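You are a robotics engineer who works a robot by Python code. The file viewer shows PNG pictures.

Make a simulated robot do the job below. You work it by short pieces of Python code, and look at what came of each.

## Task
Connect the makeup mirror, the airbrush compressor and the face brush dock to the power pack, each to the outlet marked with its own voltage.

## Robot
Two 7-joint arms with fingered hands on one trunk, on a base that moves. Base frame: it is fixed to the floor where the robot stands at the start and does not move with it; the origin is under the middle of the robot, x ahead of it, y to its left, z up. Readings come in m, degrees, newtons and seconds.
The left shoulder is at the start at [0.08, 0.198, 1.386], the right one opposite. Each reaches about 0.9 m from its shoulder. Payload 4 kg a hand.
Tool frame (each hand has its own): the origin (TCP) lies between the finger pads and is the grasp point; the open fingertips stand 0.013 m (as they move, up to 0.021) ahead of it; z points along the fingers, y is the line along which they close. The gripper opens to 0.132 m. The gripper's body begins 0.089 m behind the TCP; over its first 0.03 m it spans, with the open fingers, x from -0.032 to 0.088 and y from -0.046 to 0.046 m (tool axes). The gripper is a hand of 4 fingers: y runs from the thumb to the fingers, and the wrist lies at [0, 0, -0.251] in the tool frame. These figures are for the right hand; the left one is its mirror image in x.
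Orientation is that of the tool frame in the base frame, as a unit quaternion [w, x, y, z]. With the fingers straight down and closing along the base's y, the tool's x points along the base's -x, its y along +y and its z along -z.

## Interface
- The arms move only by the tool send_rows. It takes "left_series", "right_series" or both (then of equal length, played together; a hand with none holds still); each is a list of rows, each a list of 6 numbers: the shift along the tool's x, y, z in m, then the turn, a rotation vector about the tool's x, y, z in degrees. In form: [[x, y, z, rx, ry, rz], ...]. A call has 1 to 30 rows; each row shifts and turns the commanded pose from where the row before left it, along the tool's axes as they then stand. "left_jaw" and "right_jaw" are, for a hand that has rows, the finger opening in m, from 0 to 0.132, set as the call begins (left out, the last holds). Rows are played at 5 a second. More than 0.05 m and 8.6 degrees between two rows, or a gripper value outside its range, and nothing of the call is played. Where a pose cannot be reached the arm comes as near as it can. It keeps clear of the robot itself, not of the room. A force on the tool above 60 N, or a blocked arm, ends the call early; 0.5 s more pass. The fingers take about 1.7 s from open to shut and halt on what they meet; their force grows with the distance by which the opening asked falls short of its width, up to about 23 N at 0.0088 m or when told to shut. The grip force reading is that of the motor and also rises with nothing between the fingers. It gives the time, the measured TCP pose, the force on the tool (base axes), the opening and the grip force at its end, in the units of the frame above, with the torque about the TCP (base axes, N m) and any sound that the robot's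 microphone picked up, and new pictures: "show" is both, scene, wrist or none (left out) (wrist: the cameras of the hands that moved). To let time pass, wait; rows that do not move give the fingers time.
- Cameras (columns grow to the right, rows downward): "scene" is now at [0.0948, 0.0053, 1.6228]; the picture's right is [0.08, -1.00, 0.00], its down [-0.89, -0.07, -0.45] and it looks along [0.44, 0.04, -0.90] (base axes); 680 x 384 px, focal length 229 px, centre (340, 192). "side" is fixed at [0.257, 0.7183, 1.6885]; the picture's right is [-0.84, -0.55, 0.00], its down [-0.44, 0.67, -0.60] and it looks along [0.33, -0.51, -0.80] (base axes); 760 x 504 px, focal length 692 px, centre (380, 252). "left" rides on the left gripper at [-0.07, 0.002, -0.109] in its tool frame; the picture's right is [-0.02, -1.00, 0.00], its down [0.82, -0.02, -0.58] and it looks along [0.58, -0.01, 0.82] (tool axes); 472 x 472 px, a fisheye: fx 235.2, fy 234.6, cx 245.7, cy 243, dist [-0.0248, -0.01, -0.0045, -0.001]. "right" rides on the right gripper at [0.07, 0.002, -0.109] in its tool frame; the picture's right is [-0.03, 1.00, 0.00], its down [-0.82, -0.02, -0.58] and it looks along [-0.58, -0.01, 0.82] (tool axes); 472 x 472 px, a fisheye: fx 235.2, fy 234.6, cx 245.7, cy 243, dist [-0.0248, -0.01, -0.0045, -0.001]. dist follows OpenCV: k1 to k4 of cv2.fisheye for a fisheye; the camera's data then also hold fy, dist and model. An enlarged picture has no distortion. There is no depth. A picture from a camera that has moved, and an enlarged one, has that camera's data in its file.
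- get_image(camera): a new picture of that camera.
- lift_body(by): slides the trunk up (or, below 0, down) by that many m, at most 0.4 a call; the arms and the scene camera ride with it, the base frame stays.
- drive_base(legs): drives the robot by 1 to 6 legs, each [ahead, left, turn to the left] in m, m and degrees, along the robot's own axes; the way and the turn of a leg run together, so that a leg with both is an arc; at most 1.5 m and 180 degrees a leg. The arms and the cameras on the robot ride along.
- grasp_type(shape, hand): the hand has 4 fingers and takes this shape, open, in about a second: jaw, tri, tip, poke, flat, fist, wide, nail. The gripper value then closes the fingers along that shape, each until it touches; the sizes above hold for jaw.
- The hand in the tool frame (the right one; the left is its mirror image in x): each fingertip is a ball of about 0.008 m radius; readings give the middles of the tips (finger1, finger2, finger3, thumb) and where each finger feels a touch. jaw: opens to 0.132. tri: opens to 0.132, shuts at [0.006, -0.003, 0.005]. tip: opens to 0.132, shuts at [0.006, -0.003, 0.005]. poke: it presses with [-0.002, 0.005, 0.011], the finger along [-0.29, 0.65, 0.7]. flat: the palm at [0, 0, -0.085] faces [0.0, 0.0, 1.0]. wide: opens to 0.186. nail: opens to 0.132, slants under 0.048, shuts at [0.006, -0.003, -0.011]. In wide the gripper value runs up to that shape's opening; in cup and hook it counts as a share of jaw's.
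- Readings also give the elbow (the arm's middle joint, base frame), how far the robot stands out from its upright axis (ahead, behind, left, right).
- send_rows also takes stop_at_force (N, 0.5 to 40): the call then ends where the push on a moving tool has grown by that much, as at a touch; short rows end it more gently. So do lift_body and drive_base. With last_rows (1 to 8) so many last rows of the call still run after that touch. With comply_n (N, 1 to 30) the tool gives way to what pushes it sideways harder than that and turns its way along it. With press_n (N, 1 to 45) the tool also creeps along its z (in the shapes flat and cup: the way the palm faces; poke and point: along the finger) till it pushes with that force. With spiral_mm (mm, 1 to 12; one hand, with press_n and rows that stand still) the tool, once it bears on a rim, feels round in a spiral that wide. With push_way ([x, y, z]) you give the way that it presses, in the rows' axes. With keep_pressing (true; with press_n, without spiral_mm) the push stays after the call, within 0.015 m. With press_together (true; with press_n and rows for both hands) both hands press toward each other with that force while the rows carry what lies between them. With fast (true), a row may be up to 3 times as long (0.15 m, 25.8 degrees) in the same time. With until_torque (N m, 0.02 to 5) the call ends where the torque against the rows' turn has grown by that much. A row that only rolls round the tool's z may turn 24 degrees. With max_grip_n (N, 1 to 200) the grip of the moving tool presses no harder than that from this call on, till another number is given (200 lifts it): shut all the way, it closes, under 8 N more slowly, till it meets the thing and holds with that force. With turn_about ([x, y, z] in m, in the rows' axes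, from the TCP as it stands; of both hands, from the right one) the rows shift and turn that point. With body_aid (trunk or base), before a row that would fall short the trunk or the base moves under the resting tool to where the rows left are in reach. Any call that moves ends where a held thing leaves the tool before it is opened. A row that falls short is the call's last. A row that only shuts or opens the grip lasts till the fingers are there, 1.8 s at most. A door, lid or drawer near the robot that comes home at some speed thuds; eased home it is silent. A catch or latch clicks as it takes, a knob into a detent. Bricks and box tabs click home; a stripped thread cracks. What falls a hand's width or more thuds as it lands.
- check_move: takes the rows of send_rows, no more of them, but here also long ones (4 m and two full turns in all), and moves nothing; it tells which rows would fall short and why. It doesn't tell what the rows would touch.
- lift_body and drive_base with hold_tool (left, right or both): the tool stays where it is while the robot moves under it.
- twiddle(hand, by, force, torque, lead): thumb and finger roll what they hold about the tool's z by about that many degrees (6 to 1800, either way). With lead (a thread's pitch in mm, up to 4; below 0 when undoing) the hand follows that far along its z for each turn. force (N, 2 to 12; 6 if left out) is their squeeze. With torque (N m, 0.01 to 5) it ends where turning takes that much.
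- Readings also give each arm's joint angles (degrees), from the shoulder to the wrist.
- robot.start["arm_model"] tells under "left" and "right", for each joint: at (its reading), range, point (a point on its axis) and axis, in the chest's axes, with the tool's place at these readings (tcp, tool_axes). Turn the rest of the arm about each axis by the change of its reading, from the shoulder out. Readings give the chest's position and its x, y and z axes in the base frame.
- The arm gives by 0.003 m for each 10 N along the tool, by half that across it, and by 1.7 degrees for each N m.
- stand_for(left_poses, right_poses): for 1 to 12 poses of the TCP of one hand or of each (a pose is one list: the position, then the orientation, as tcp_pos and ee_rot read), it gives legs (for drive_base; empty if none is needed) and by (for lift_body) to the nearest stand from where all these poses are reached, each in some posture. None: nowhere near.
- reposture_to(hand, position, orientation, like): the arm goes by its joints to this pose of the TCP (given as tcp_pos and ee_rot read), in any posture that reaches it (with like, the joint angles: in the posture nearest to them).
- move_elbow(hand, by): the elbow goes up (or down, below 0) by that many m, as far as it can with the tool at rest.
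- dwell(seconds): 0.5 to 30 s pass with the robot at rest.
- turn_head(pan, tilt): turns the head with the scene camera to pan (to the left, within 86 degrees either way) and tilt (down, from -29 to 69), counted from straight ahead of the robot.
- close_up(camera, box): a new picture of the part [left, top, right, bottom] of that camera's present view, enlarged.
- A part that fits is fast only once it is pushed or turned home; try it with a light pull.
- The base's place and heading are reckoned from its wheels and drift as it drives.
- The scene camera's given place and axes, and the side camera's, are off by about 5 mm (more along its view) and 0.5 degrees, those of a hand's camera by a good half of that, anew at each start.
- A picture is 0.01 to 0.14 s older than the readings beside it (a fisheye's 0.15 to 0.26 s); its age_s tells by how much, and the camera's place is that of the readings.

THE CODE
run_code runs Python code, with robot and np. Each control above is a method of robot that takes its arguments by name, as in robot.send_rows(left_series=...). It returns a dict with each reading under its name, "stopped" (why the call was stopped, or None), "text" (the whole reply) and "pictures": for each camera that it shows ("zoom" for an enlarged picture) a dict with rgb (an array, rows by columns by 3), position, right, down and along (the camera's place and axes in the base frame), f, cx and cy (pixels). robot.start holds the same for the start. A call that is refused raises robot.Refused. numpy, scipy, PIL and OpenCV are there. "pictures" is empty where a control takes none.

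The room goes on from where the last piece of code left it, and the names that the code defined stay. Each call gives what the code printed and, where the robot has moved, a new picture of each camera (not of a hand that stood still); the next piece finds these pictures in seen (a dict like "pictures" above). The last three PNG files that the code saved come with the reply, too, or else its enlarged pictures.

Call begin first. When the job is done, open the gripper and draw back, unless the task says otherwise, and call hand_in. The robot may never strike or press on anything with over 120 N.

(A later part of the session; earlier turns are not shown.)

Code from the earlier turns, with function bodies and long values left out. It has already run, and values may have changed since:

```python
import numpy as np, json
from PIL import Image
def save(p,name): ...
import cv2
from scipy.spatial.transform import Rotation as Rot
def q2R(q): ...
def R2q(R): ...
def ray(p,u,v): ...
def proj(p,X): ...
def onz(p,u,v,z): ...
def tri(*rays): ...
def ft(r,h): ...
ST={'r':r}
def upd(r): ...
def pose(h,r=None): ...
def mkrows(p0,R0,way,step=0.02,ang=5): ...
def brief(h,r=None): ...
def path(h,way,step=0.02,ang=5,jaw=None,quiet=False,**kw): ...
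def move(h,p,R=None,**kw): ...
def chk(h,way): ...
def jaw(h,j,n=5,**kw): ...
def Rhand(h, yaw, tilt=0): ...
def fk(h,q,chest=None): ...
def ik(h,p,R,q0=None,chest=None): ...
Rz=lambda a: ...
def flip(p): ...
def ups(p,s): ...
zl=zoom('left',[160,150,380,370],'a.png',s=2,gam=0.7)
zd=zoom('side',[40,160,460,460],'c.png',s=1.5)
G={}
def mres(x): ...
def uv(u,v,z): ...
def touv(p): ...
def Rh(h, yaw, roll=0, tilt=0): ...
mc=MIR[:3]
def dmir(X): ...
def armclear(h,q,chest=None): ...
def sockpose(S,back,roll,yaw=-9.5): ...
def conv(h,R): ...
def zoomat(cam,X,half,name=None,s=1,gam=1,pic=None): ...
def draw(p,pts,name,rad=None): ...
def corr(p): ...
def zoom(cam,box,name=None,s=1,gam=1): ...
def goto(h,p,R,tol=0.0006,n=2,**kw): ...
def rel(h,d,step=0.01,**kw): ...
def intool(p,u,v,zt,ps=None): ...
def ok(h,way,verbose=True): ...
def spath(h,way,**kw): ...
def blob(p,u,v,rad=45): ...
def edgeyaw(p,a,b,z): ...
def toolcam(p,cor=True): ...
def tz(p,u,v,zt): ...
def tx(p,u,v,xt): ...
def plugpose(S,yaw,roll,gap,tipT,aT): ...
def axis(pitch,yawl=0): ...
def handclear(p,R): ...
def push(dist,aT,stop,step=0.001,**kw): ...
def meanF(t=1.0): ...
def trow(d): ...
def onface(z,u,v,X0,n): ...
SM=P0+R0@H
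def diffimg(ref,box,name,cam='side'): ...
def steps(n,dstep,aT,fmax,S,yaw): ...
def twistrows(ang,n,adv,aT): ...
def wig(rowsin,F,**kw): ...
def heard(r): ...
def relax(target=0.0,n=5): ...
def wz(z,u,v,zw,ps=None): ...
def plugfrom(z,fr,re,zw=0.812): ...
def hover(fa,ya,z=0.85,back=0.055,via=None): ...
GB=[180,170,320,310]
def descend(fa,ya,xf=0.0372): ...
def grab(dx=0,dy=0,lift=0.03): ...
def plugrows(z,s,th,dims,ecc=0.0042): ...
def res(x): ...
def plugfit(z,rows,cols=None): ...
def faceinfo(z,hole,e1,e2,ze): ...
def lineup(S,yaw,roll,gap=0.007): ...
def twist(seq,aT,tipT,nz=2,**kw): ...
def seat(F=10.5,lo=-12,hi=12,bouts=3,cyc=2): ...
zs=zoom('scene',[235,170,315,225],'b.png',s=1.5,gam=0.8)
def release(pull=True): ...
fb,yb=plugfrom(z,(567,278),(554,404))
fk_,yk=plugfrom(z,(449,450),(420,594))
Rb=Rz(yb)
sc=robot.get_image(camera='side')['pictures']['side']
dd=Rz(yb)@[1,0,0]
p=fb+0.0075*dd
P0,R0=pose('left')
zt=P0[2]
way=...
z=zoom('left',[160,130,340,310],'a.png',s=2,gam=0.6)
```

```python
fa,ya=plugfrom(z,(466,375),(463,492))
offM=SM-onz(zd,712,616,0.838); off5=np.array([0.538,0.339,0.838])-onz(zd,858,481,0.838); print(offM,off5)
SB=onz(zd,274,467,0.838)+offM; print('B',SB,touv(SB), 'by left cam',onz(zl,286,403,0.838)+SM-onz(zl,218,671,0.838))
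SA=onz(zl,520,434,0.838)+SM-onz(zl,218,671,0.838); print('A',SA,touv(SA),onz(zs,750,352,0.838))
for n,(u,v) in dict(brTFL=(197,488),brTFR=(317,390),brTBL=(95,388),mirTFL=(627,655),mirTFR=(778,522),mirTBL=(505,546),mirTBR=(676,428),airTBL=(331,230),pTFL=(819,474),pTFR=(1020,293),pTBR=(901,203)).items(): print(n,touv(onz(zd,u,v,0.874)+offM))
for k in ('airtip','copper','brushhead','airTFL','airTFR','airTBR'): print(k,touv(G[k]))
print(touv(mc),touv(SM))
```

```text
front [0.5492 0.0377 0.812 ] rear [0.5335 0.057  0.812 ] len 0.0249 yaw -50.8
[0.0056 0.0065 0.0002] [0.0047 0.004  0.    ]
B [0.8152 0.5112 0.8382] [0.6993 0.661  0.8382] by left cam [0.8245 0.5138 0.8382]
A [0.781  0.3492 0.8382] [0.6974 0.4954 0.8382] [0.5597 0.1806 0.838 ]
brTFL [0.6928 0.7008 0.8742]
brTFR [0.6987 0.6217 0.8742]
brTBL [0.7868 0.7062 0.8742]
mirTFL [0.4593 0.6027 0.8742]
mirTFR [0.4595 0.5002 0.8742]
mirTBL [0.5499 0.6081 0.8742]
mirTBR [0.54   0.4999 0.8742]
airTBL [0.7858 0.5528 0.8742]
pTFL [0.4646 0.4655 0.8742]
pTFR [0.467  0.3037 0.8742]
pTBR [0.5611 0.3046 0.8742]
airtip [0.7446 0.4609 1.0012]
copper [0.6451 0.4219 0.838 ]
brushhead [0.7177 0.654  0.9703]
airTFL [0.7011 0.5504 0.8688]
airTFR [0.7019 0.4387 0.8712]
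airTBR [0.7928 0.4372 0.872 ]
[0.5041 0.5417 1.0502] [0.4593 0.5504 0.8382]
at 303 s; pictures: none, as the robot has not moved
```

```python
mc=uv(0.510,0.546,1.046)
OB={'mbase':(0.46,0.557,0.498,0.608,0.877),'pack':(0.458,0.578,0.298,0.47,0.878),'Abox':(0.697,0.795,0.437,0.556,0.877),'Bbox':(0.697,0.79,0.618,0.706,0.877),
'airb':(0.72,0.77,0.45,0.48,1.008),'knob':(0.715,0.755,0.505,0.54,0.89),'brush':(0.712,0.77,0.635,0.69,0.995),'copper':(0.635,0.665,0.408,0.44,0.842),'post':(0.5,0.52,0.538,0.558,1.0),'table':(0.36,0.83,-0.4,0.74,0.80),'wall':(0.2,1,0.745,1,3),'compact':(0.63,0.77,0.04,0.11,0.90)}
def dbox(X,b):
    u,v,zz=touv(X); return float(np.linalg.norm([max(b[0]-u,0,u-b[1]),max(b[2]-v,0,v-b[3]),max(zz-b[4],0)]))
def handpts(p,R,op=0.012):
    L=[]
    for x in (-0.018,0.018):
        for s_ in (-1,1):
            for y,zz,r_ in [(op/2+0.006,0.005,0.009),(op/2+0.025,-0.012,0.011),(op/2+0.04,-0.036,0.012),(0.04,-0.06,0.012)]: L.append(('fing',[x,s_*y,zz],r_))
    for x in (-0.02,0.02):
        for y in (-0.031,0,0.031):
            for zz in (-0.09,-0.125): L.append(('body',[x,y,zz],0.016))
    for zz in (-0.11,-0.14): L.append(('blk',[0.037,0,zz],0.018))
    L+=[('cam',[-0.078,0,-0.115],0.022),('cam',[-0.055,0,-0.13],0.015),('fl',[0,0,-0.17],0.045),('fl',[0,0,-0.2],0.048),('wr',[0,0,-0.251],0.068)]
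    return [(n,p+R@np.array(c_),r_) for n,c_,r_ in L]
def clear(p,R,q=None,chest=None,op=0.012,skip=()):
    pts=handpts(p,R,op)
    if q is not None:
        J=fk('left',q,chest)[2]; pts+=[('fore',J[4]+(J[5]-J[4])*t,0.055) for t in np.linspace(0,0.8,6)]+[('elbow',J[3],0.08)]
    out=[]
    for n,X,r_ in pts:
        out.append((dmir(X)-r_,n,'mirror'))
        for k,b in OB.items():
            if k not in skip: out.append((dbox(X,b)-r_,n,k))
    out.sort(); seen_=set(); res_=[]
    for d_,n,k in out:
        if k not in seen_: seen_.add(k); res_.append('%s-%s %.3f'%(n,k,d_))
    return res_[:4]
tipT=np.array([0.051,0,0.0085]); aT=np.array([1.,0,0])
def simpath(way,chest,q0=None,sub=2,**kw):
    q=q0 if q0 is not None else ST['r']['left_joint angles']; prev=None
    for p,R in way:
        seq=[(p,R)] if prev is None else [(prev[0]+(p-prev[0])*t,prev[1]@Rot.from_rotvec(Rot.from_matrix(prev[1].T@R).as_rotvec()*t).as_matrix()) for t in np.linspace(0,1,sub+1)[1:]]
        for pp,RR in seq:
            q,e=ik('left',pp,RR,q0=q,chest=chest); print(touv(pp).round(3),q.round(0),round(e,1),clear(pp,RR,q,chest,**kw))
        prev=(p,R)
ch=(uv(0.13,0.03,1.33),Rz(-14))
wayB=[(uv(0.52,0.30,0.96),Rh('left',-11,15)),(uv(0.61,0.38,0.94),Rh('left',-11,40)),(uv(0.635,0.50,0.91),Rh('left',-11,55)),(uv(0.63,0.60,0.875),Rh('left',-11,58)),plugpose(SB,-11,58,0.015,tipT,aT),plugpose(SB,-11,58,-0.014,tipT,aT),plugpose(SB,-11,46,-0.014,tipT,aT),plugpose(SB,-11,70,-0.014,tipT,aT)]
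simpath(wayB,ch,q0=[20,-20,45,80,120,125,20])
```

```text
[0.52 0.3  0.96] [  5. -45.  83.  79.  99. 153.  16.] 0.0 ['fing-pack 0.066', 'fing-mirror 0.116', 'fing-table 0.143', 'fing-copper 0.170']
[0.565 0.34  0.95 ] [  3. -32.  74.  70.  94. 143.  23.] 0.0 ['fing-pack 0.053', 'fing-mirror 0.090', 'fing-copper 0.124', 'fing-table 0.131']
[0.61 0.38 0.94] [  2. -19.  63.  62.  91. 130.  32.] 0.0 ['fing-pack 0.042', 'fing-copper 0.084', 'fing-mirror 0.089', 'fing-airb 0.096']
[0.622 0.44  0.925] [  7. -13.  56.  60.  93. 117.  39.] 0.0 ['fing-pack 0.031', 'fing-copper 0.057', 'fing-Abox 0.058', 'fing-airb 0.068']
[0.635 0.5   0.91 ] [ 12.  -7.  48.  55.  93. 104.  48.] 0.0 ['fing-pack 0.030', 'fing-Abox 0.035', 'fing-copper 0.039', 'blk-airb 0.044']
[0.632 0.55  0.893] [18. -3. 43. 53. 97. 94. 51.] 0.0 ['fing-pack 0.028', 'blk-airb 0.032', 'cam-mirror 0.034', 'fing-Abox 0.034']
[0.63  0.6   0.875] [24.  2. 37. 48. 99. 84. 56.] 0.0 ['cam-post 0.026', 'cam-mirror 0.028', 'body-pack 0.034', 'body-Abox 0.034']
[0.632 0.627 0.859] [ 27.   7.  33.  44. 100.  78.  59.] 0.0 ['cam-post 0.013', 'cam-mbase 0.021', 'wr-airb 0.026', 'fing-table 0.027']
[0.633 0.653 0.843] [ 30.  13.  28.  40. 101.  73.  63.] 0.0 ['cam-mbase 0.005', 'fing-table 0.011', 'cam-post 0.014', 'blk-Abox 0.018']
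[0.648 0.654 0.843] [ 29.  17.  25.  37. 100.  73.  65.] 0.0 ['wr-airb 0.004', 'cam-mbase 0.008', 'blk-Abox 0.009', 'fing-table 0.011']
[0.662 0.654 0.843] [ 29.  22.  22.  33. 100.  72.  67.] 0.0 ['wr-airb -0.011', 'body-Abox -0.001', 'fing-Bbox 0.006', 'blk-knob 0.010']
[0.662 0.654 0.843] [ 30.  21.  26.  34. 107.  74.  60.] 0.0 ['wr-airb -0.011', 'body-Abox 0.000', 'fing-Bbox 0.006', 'fing-table 0.015']
[0.662 0.655 0.844] [ 32.  21.  28.  33. 114.  76.  53.] 0.0 ['wr-airb -0.010', 'fore-mirror 0.001', 'body-Abox 0.004', 'fing-Bbox 0.006']
[0.662 0.654 0.843] [ 29.  22.  22.  34. 100.  72.  67.] 0.0 ['wr-airb -0.011', 'body-Abox -0.001', 'fing-Bbox 0.006', 'blk-knob 0.010']
[0.662 0.653 0.841] [26. 30. 10. 29. 81. 73. 85.] 0.0 ['blk-Abox -0.016', 'blk-knob -0.003', 'wr-airb -0.003', 'fing-table -0.002']
at 303 s; pictures: none, as the robot has not moved
```

```python
def overlay(z,items,name,off=np.zeros(3)):
    im=np.ascontiguousarray(np.asarray(z['rgb']).astype('uint8')).copy()
    for n,X,r_ in items:
        X=X-off; u,v=proj(z,X); cv2.circle(im,(int(round(u)),int(round(v))),max(1,int(round(r_*z['f']/((X-z['position'])@z['along'])))),(255,255,0),1)
    Image.fromarray(im).save(name)
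P0,R0=pose('left'); J=fk('left',ST['r']['left_joint angles'])[2]
items=handpts(P0,R0,0.028)+[('fore',J[4]+(J[5]-J[4])*t,0.055) for t in np.linspace(0,0.6,3)]
z=zoom('side',[410,30,640,260],None,s=1.8,gam=0.8); overlay(z,items,'a.png',np.array([0.005,0.005,0]))
z=zoom('scene',[280,130,370,240],None,s=2,gam=0.8); overlay(z,items,'b.png')
zA=zoom('scene',[205,110,295,180],'c.png',s=2,gam=0.8)
print('holder',touv(onz(zl,587,350,0.876)+SM-onz(zl,218,671,0.838)),touv(onz(zd,487,188,0.876)+offM))
```

```text
holder [0.753  0.4644 0.8762] [0.7441 0.4702 0.8762]
at 303 s; pictures: a.png, b.png, c.png
```

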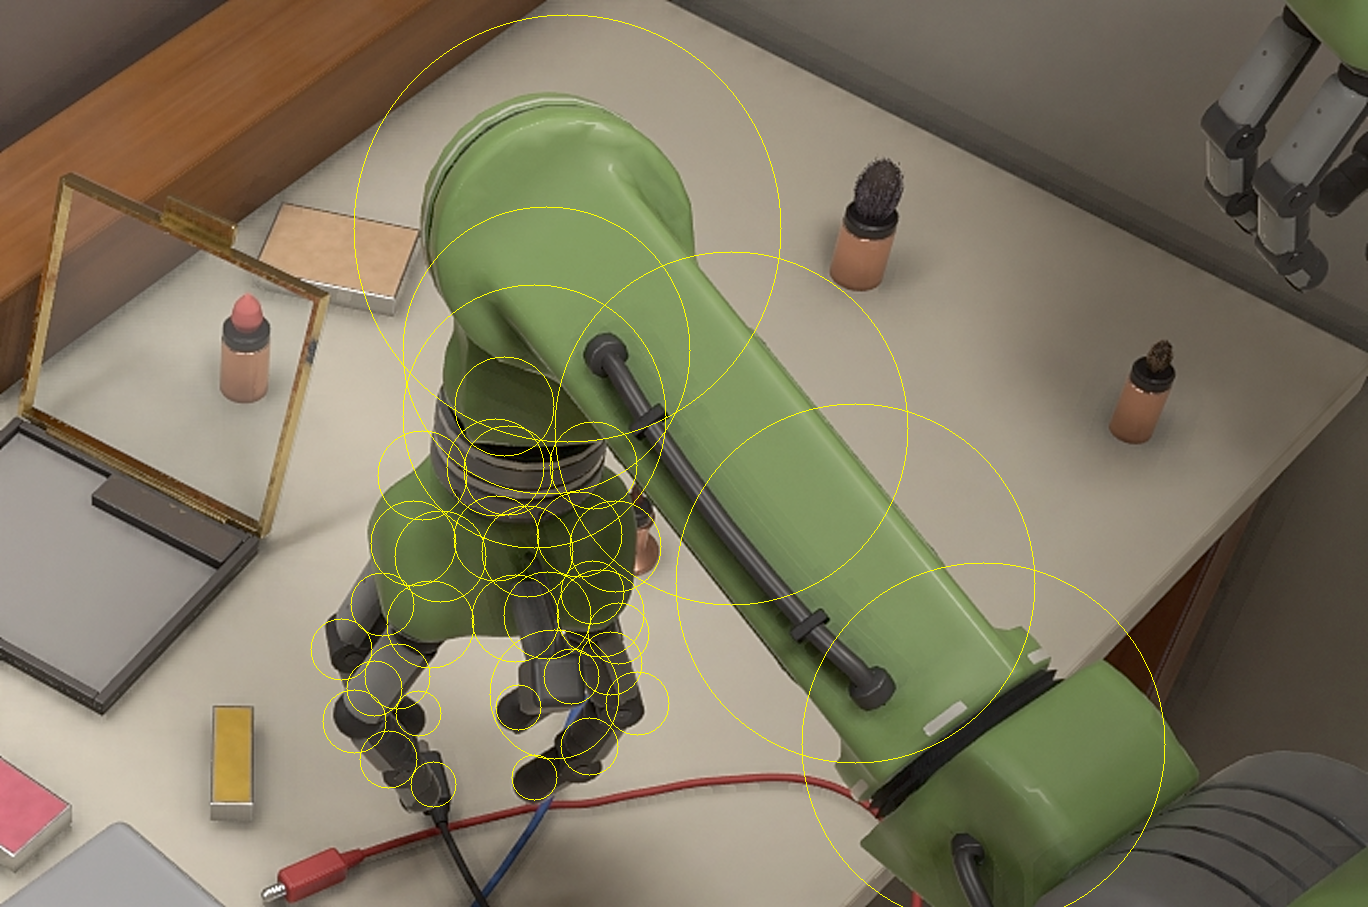

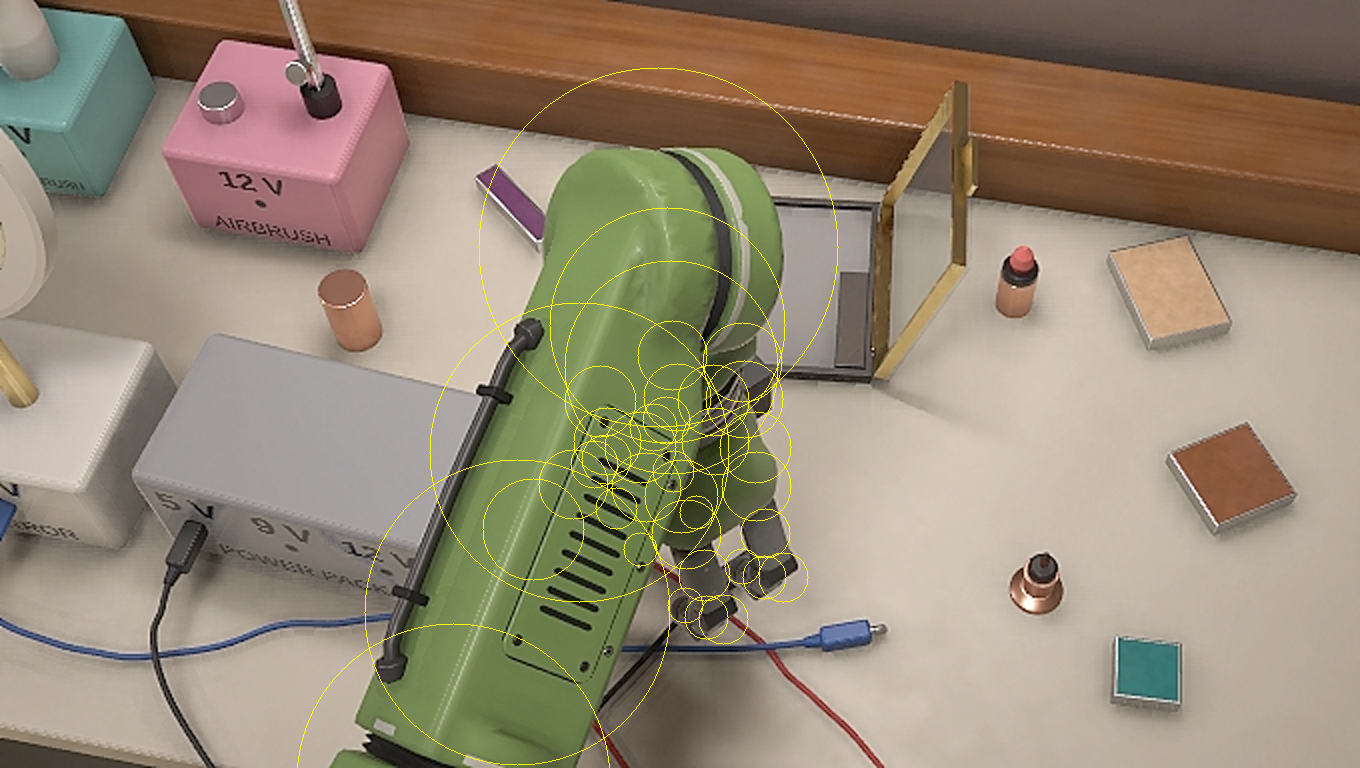

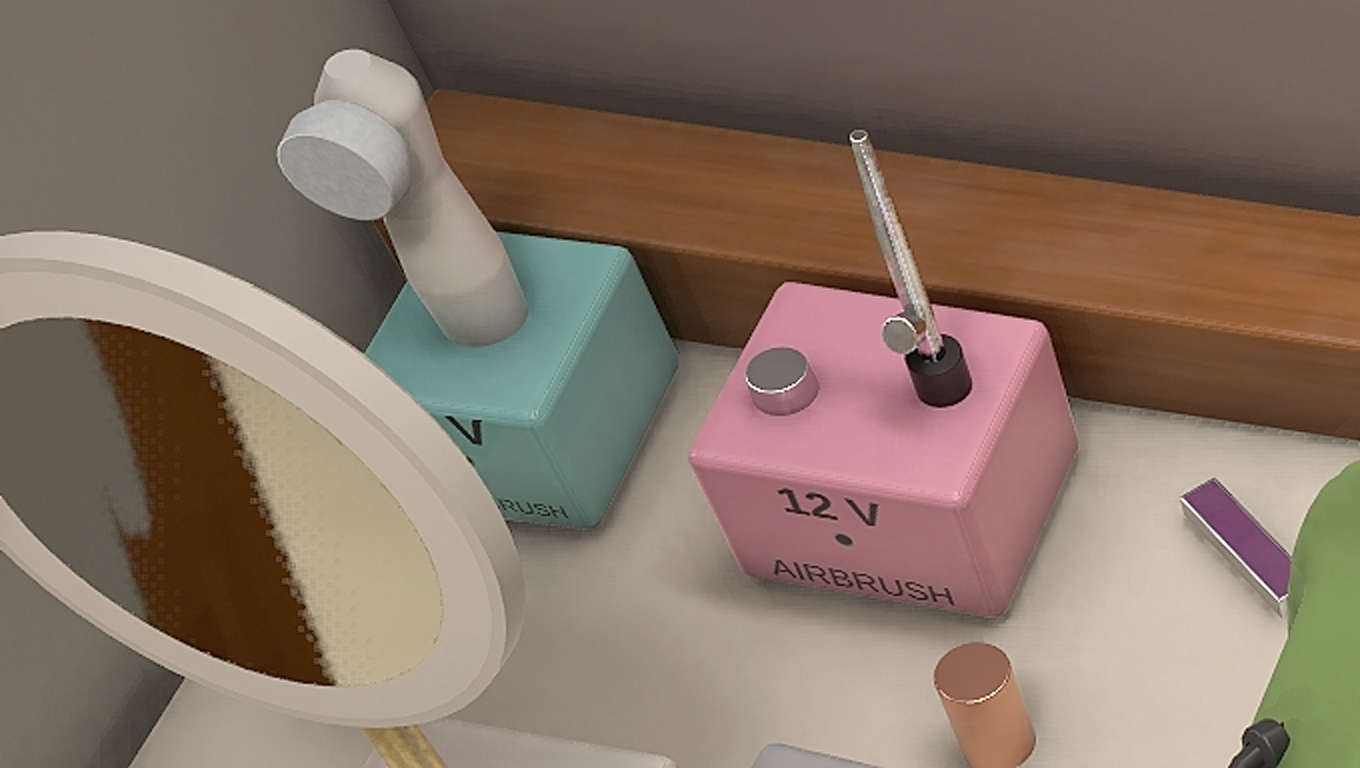

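```python
_hp=handpts
def handpts(p,R,op=0.012):
    rr={'fl':0.034,'wr':0.05}
    return [(n,X,rr.get(n,r_ if n!='cam' else min(r_,0.018))) for n,X,r_ in _hp(p,R,op)]
def clear(p,R,q=None,chest=None,op=0.012,skip=(),n_=5):
    pts=handpts(p,R,op)
    if q is not None:
        J=fk('left',q,chest)[2]; pts+=[('fore',J[4]+(J[5]-J[4])*t,0.044) for t in np.linspace(0,0.85,8)]+[('elbow',J[3],0.08)]
    out=[]
    for n,X,r_ in pts:
        out.append((dmir(X)-r_,n,'mirror'))
        for k,b in OB.items():
            if k not in skip: out.append((dbox(X,b)-r_,n,k))
    out.sort(); seen_=set(); res_=[]
    for d_,n,k in out:
        if k not in seen_: seen_.add(k); res_.append('%s-%s %.3f'%(n,k,d_))
    return res_[:n_]
OB['airb']=(0.738,0.758,0.456,0.476,1.008); OB['cup']=(0.718,0.75,0.456,0.476,0.93)
for ch in [(uv(0.13,0.03,1.35),Rz(-14)),(uv(0.13,0.01,1.35),Rz(-26))]:
    print('---')
    simpath([plugpose(SB,-11,ro,g,tipT,aT) for ro,g in [(48,0.01),(48,-0.014),(38,-0.014),(58,-0.014)]],ch,q0=[30,15,25,40,105,75,60],sub=1,skip=('Bbox','table'))
```

```text
---
[0.638 0.654 0.844] [ 33.  17.  26.  39. 113.  74.  55.] 0.0 ['fore-mirror 0.007', 'body-Abox 0.024', 'cam-post 0.024', 'cam-mbase 0.026', 'blk-knob 0.040']
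[0.662 0.655 0.844] [ 31.  25.  21.  34. 112.  73.  59.] 0.0 ['body-Abox 0.002', 'fore-mirror 0.015', 'body-knob 0.019', 'fing-brush 0.020', 'wr-airb 0.025']
[0.662 0.656 0.845] [ 35.  26.  24.  32. 123.  76.  47.] 0.0 ['fore-mirror -0.007', 'body-brush 0.015', 'body-Abox 0.015', 'body-knob 0.033', 'wr-airb 0.036']
[0.662 0.654 0.843] [29. 27. 14. 33. 98. 70. 72.] 0.0 ['body-Abox -0.001', 'blk-knob 0.010', 'fing-brush 0.020', 'cam-mbase 0.021', 'wr-cup 0.023']
---
[0.638 0.654 0.844] [ 52.  14.  28.  41. 117.  69.  50.] 0.0 ['fore-mirror 0.019', 'body-Abox 0.024', 'cam-post 0.024', 'cam-mbase 0.026', 'blk-knob 0.040']
[0.662 0.655 0.844] [ 50.  21.  23.  36. 115.  68.  54.] 0.0 ['body-Abox 0.002', 'body-knob 0.019', 'fing-brush 0.020', 'wr-airb 0.025', 'fore-mirror 0.030']
[0.662 0.656 0.845] [ 53.  24.  26.  33. 126.  73.  42.] 0.0 ['fore-mirror 0.007', 'body-brush 0.015', 'body-Abox 0.015', 'body-knob 0.033', 'wr-airb 0.036']
[0.662 0.654 0.843] [ 47.  22.  17.  37. 102.  65.  68.] 0.0 ['body-Abox -0.001', 'blk-knob 0.010', 'fing-brush 0.020', 'cam-mbase 0.021', 'wr-cup 0.023']
at 303 s; pictures: none, as the robot has not moved
```

```python
Pr,Rr=pose('right'); bx,by,bh=ST['r']['robot x, y, heading']
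tgt=np.array([bx,by,0])+Rz(bh)@[0.335,-0.13,0]; tgt[2]=Pr[2]+0.02
spath('right',[(tgt,Rr)],step=0.015)
z=hover(fa,ya,back=0.04)
```

```text
right p [ 0.3359 -0.1663  0.9999] x [-0.773  0.634  0.001] z [-0.003 -0.001 -1.   ] F [1.2, 0.0, -0.8] op 0.0191 gf 0.0 stop None
   j [-16.0, -57.6, 88.9, 86.9, 104.6, 165.0, 58.2] elb [0.0471, -0.1851, 1.1405] chest [0.0367, 0.0266, 1.3543]
left p [0.5246 0.0698 0.8504] x [ 0.634 -0.774  0.   ] z [ 0. -0. -1.] F [0.3, -0.2, 0.0] op 0.0311 gf 0.1 stop None
   j [-7.9, -7.1, 34.4, 79.1, 129.7, 135.0, 8.7] elb [0.2378, 0.1741, 1.0512] chest [0.0369, 0.0262, 1.3515]
at 307 s; pictures: scene, right, left, side, a.png
```

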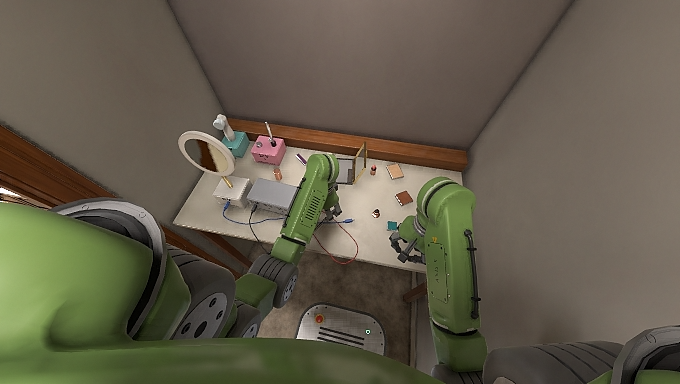

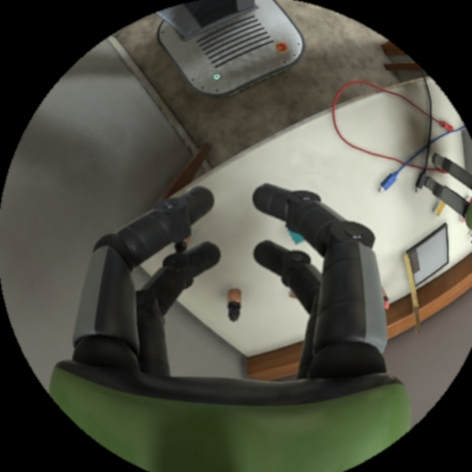

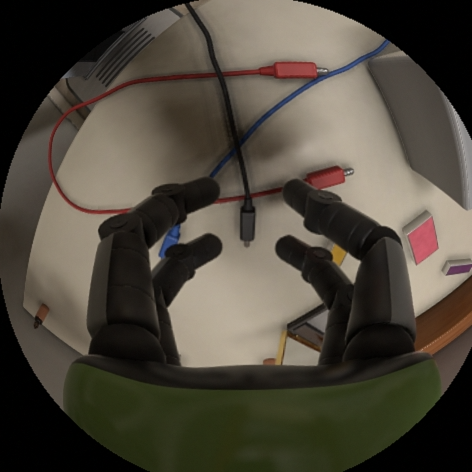

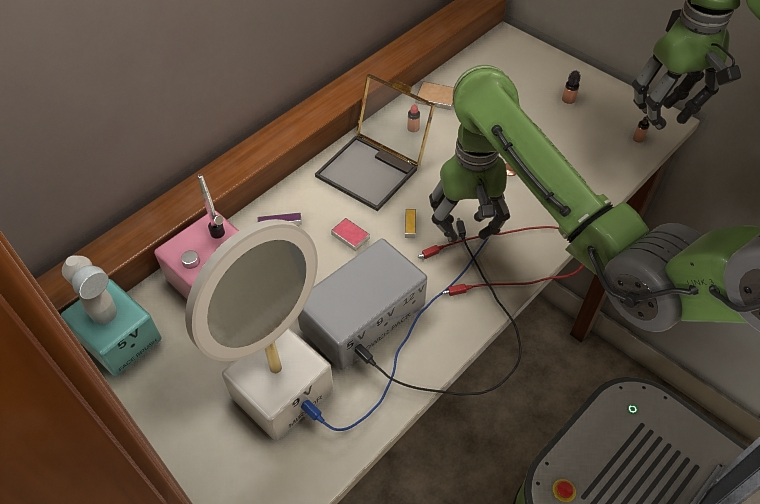

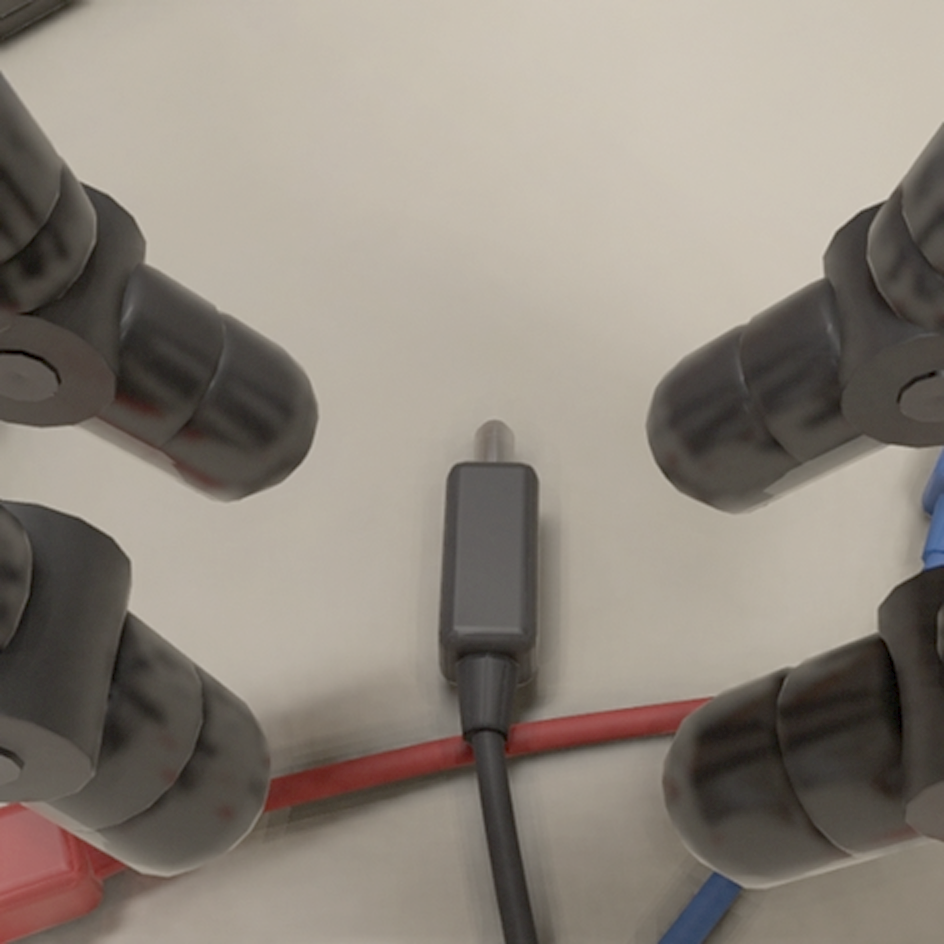

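```python
fa,ya=plugfrom(z,(493,464),(488,640))
z=descend(fa,ya,0.0345)
```

```text
front [0.5471 0.0417 0.812 ] rear [0.5315 0.0605 0.812 ] len 0.0244 yaw -50.4
left p [0.5232 0.0691 0.8163] x [ 0.637 -0.771 -0.011] z [-0.007  0.008 -1.   ] F [0.5, 0.4, 2.1] op 0.031 gf 0.0 stop stopped in row 6 (left hand): the force on the tool changed by as much as was asked; the commanded pose now lies on the row's line, as far along as the tool got
   j [-8.3, -4.5, 28.6, 77.0, 134.5, 127.2, 14.7] elb [0.237, 0.174, 1.0427] chest [0.0369, 0.0262, 1.3515]
at 309 s; pictures: scene, left, side, a.png
```

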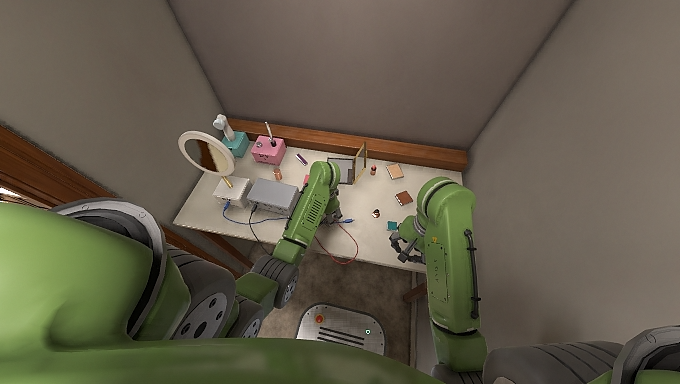

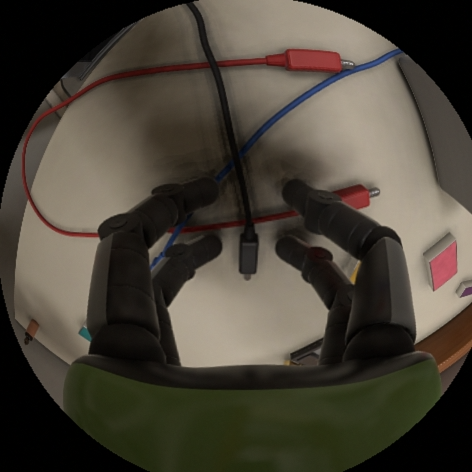

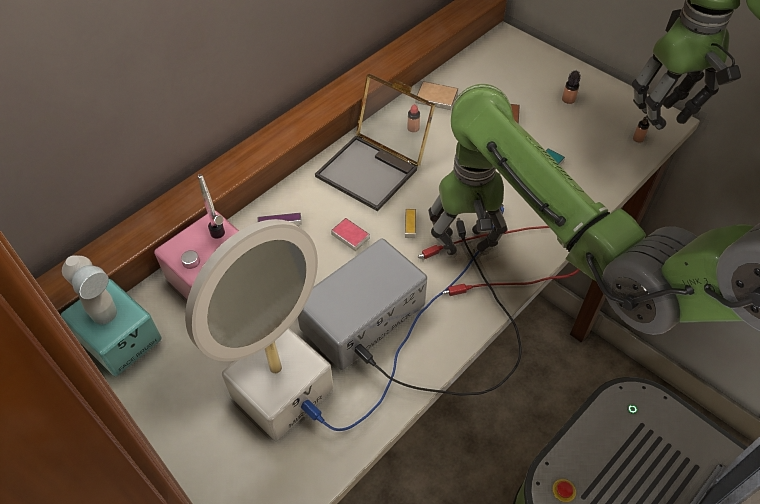

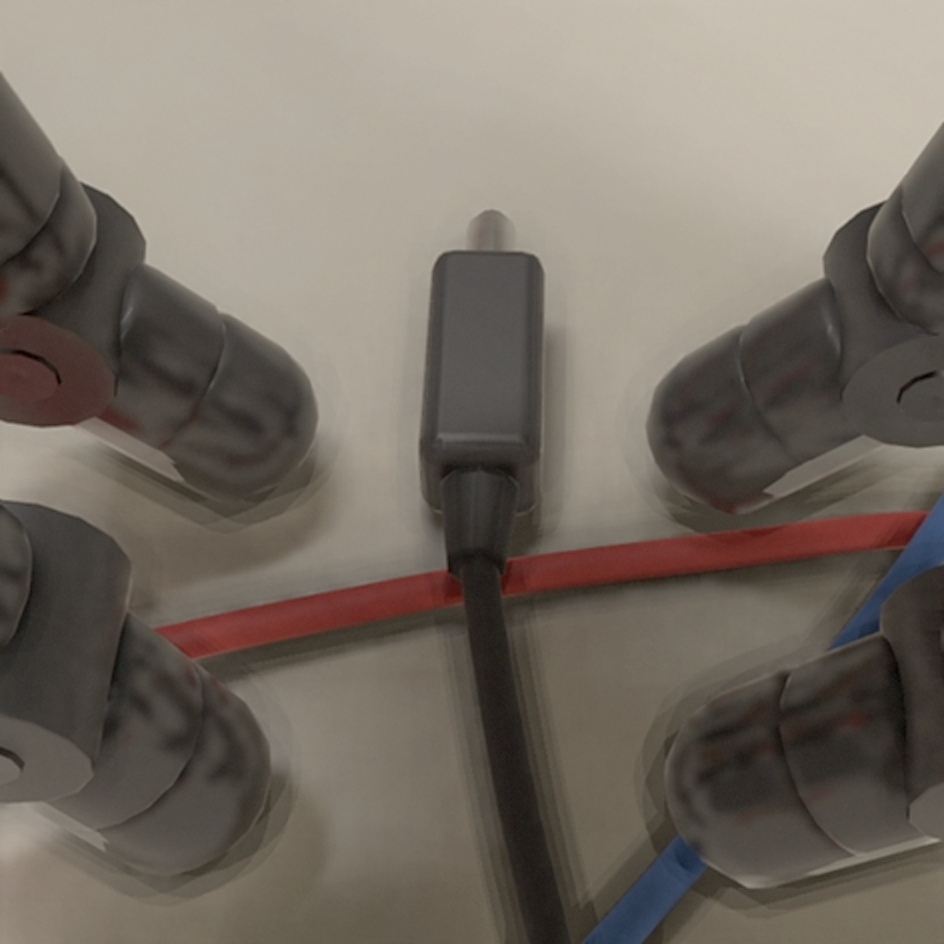

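```python
trow([0,0,-0.003]); jaw('left',0.016,n=4)
r=upd(robot.send_rows(left_series=[[0,0,0.001,0,0,0]]*10,stop_at_force=3.5)); brief('left'); print(ft(r,'left').tolist())
z=zoom('left',GB,'a.png',s=2,gam=0.6)
```

```text
left p [0.524  0.0682 0.8151] x [ 0.637 -0.771 -0.011] z [-0.007  0.008 -1.   ] F [-0.7, -0.4, 0.5] op 0.0157 gf 0.1 stop stopped in row 7 (left hand): the force on the tool changed by as much as was asked; the commanded pose now lies on the row's line, as far along as the tool got
   j [-8.4, -4.5, 28.5, 77.1, 134.6, 127.1, 14.9] elb [0.2395, 0.1701, 1.0472] chest [0.037, 0.0262, 1.3515]
[[-0.0174, 0.0161, 0.0049], [0.0174, 0.0163, 0.0058], [0.0177, -0.0155, 0.005], [-0.0198, -0.0167, 0.006]]
at 314 s; pictures: scene, left, side, a.png
```

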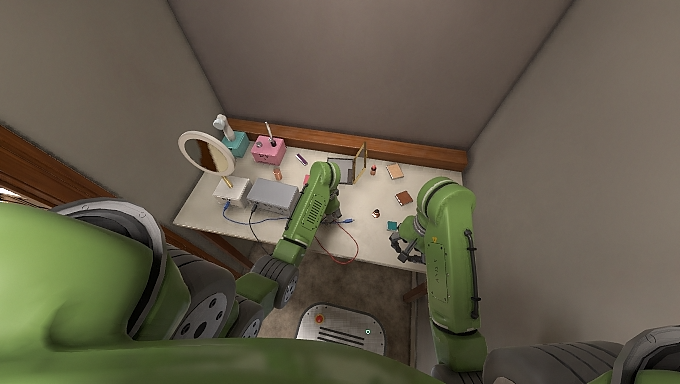

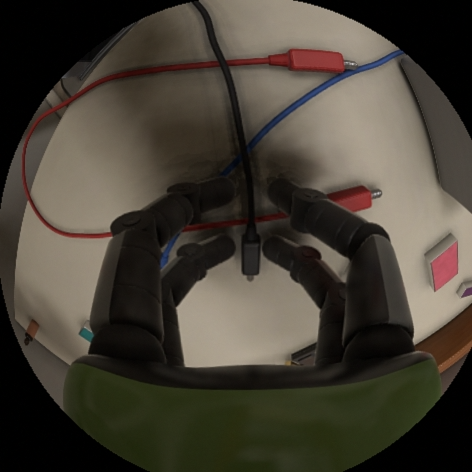

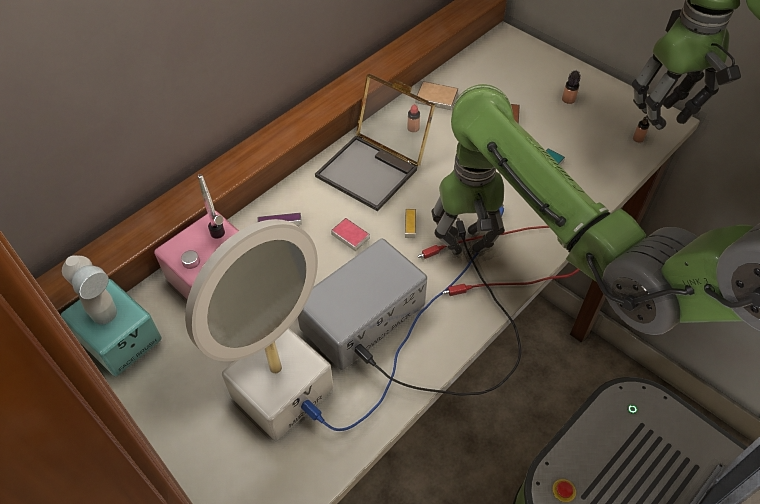

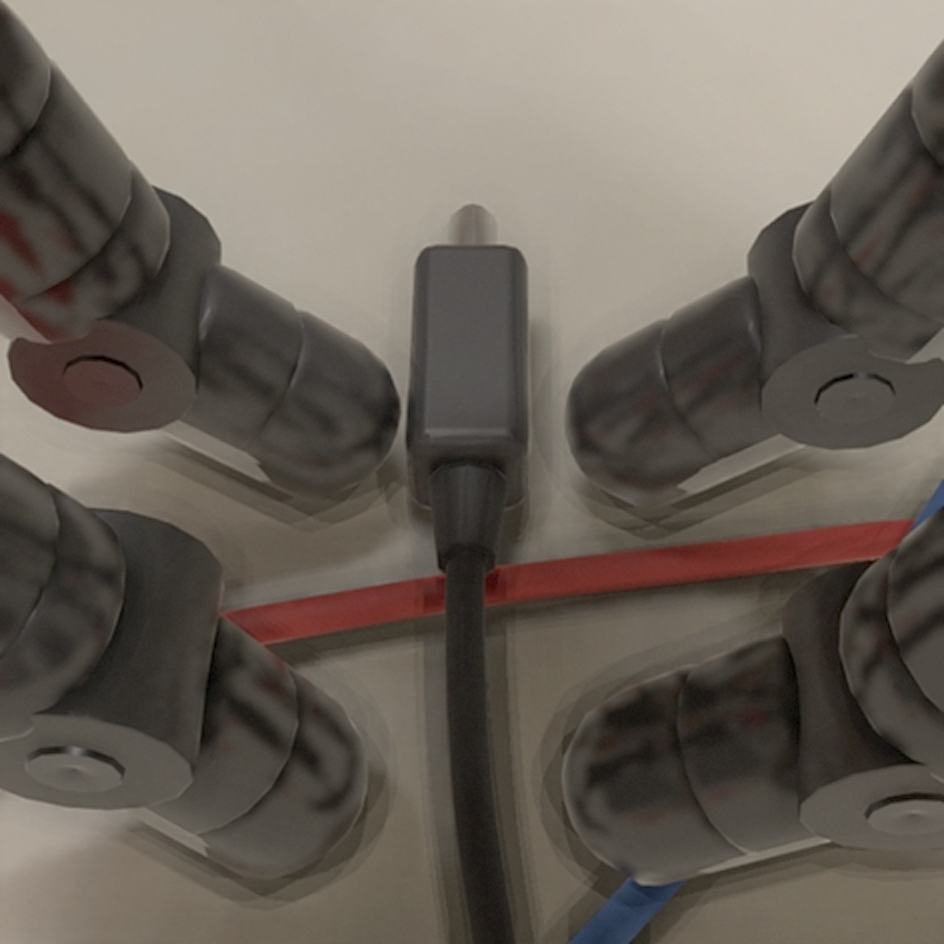

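```python
trow([0.001,-0.0015,0]); trow([0,0,0.0009])
H3=grab()
zb=zoom('left',[170,110,330,270],'b.png',s=2,gam=0.6)
```

```text
left p [0.5258 0.0689 0.8149] x [ 0.639 -0.769 -0.011] z [-0.007  0.008 -1.   ] F [1.3, 0.2, 0.8] op 0.0 gf 22.9 stop None
   j [-8.1, -4.1, 28.2, 76.7, 134.9, 126.5, 15.0] elb [0.2376, 0.1728, 1.0457] chest [0.037, 0.0261, 1.3515]
   >> left_touch: [-, [0.0184, 0.0056, 0.0049], [0.0183, -0.0061, 0.0049], -]
[[-0.0186, 0.0047, 0.0049], [0.0182, 0.0111, 0.005], [0.0182, -0.01, 0.0046], [-0.0194, -0.0029, 0.0047]]
left p [0.5252 0.069  0.8436] x [ 0.639 -0.769 -0.013] z [-0.009  0.009 -1.   ] F [-0.6, -0.3, 0.5] op 0.0 gf 22.8 stop None
   j [-8.3, -5.8, 33.0, 78.0, 130.0, 133.9, 10.2] elb [0.2397, 0.1727, 1.0513] chest [0.0369, 0.0261, 1.3515]
   >> left_touch: [-, [0.0179, 0.0057, 0.005], [0.0174, -0.0069, 0.0051], -]
at 320 s; pictures: scene, left, side, a.png, b.png
```

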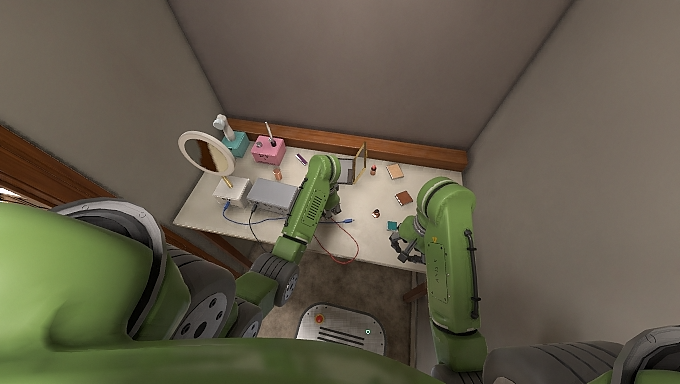

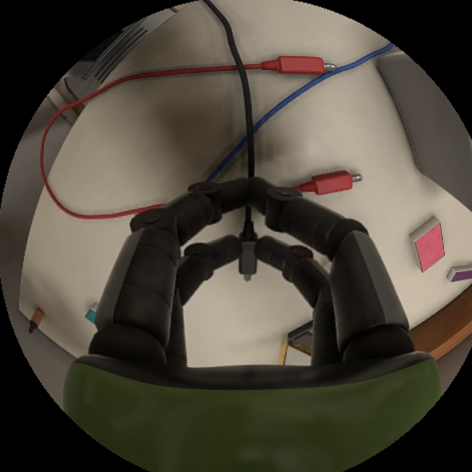

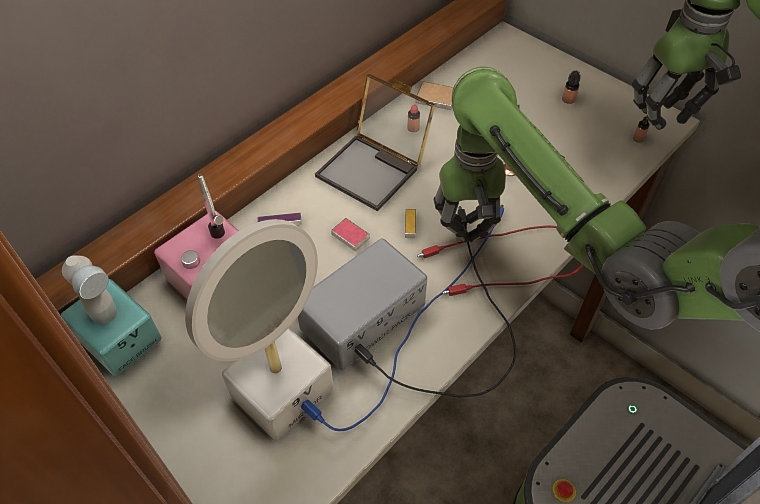

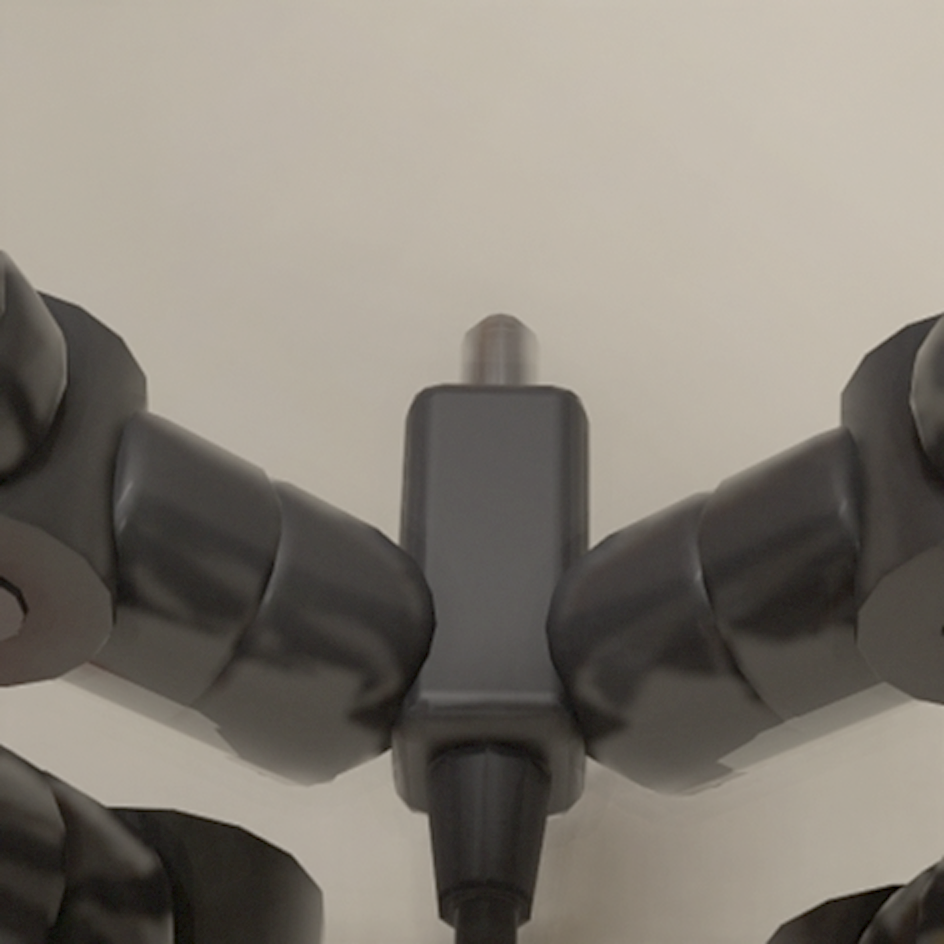

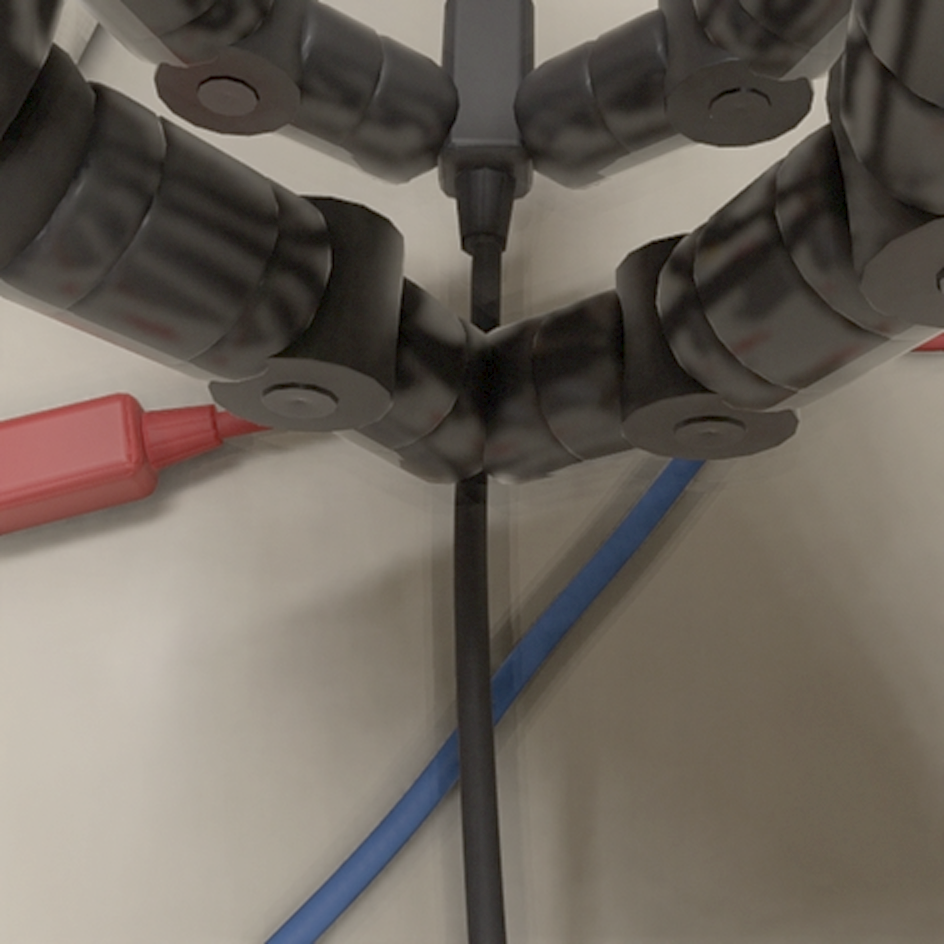

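```python
plugfit(H3,[314,385,812,890],(500,485))
way=[(np.array([0.515,0.08,0.93]),Rh('left',-45)),(uv(0.50,0.27,0.97),Rh('left',-20,5)),(uv(0.55,0.36,0.97),Rh('left',-11,22)),(uv(0.60,0.41,0.955),Rh('left',-11,38))]
simpath(way,None,sub=1)
spath('left',way,step=0.01,ang=4)
zb=zoom('scene',[200,150,400,280],'b.png',s=1.5,gam=0.8)
```

```text
slide 0.0221 pitch -2.9 ecc 0.0042 res [ 0.6 -0.6 -0.2  0.3  0.1] tip [ 0.0506 -0.0001  0.0099] axis [ 0.9987 -0.0126  0.0503]
[0.489 0.179 0.93 ] [ -7. -17.  58.  74. 116. 153.  -0.] 0.0 ['fing-pack 0.094', 'fing-table 0.116', 'fing-compact 0.131', 'body-mirror 0.228', 'fing-copper 0.245']
[0.5  0.27 0.97] [  3. -18.  67.  69. 104. 160.   6.] 0.0 ['fing-pack 0.080', 'fing-mirror 0.136', 'fing-table 0.155', 'fing-compact 0.178', 'fing-copper 0.202']
[0.55 0.36 0.97] [  5.  -2.  54.  63.  99. 145.  19.] 0.0 ['fing-mirror 0.060', 'fing-pack 0.074', 'fing-post 0.139', 'fing-copper 0.139', 'fing-mbase 0.147']
[0.6   0.41  0.955] [  4.  11.  39.  55.  98. 125.  35.] 0.0 ['fing-pack 0.056', 'fing-mirror 0.058', 'fing-copper 0.094', 'fing-Abox 0.100', 'fing-cup 0.100']
left p [0.6695 0.2834 0.9549] x [ 0.982 -0.191 -0.003] z [ 0.115  0.605 -0.788] F [0.1, -0.5, -0.5] op 0.0 gf 22.8 stop None
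   j [3.4, 12.5, 35.1, 56.9, 98.1, 124.1, 35.7] elb [0.3368, 0.1777, 1.1121] chest [0.0385, 0.0277, 1.3636]
   >> left_touch: [-, [0.0167, 0.0058, 0.0048], [0.0179, -0.006, 0.0034], -]
at 329 s; pictures: scene, left, side, b.png
```

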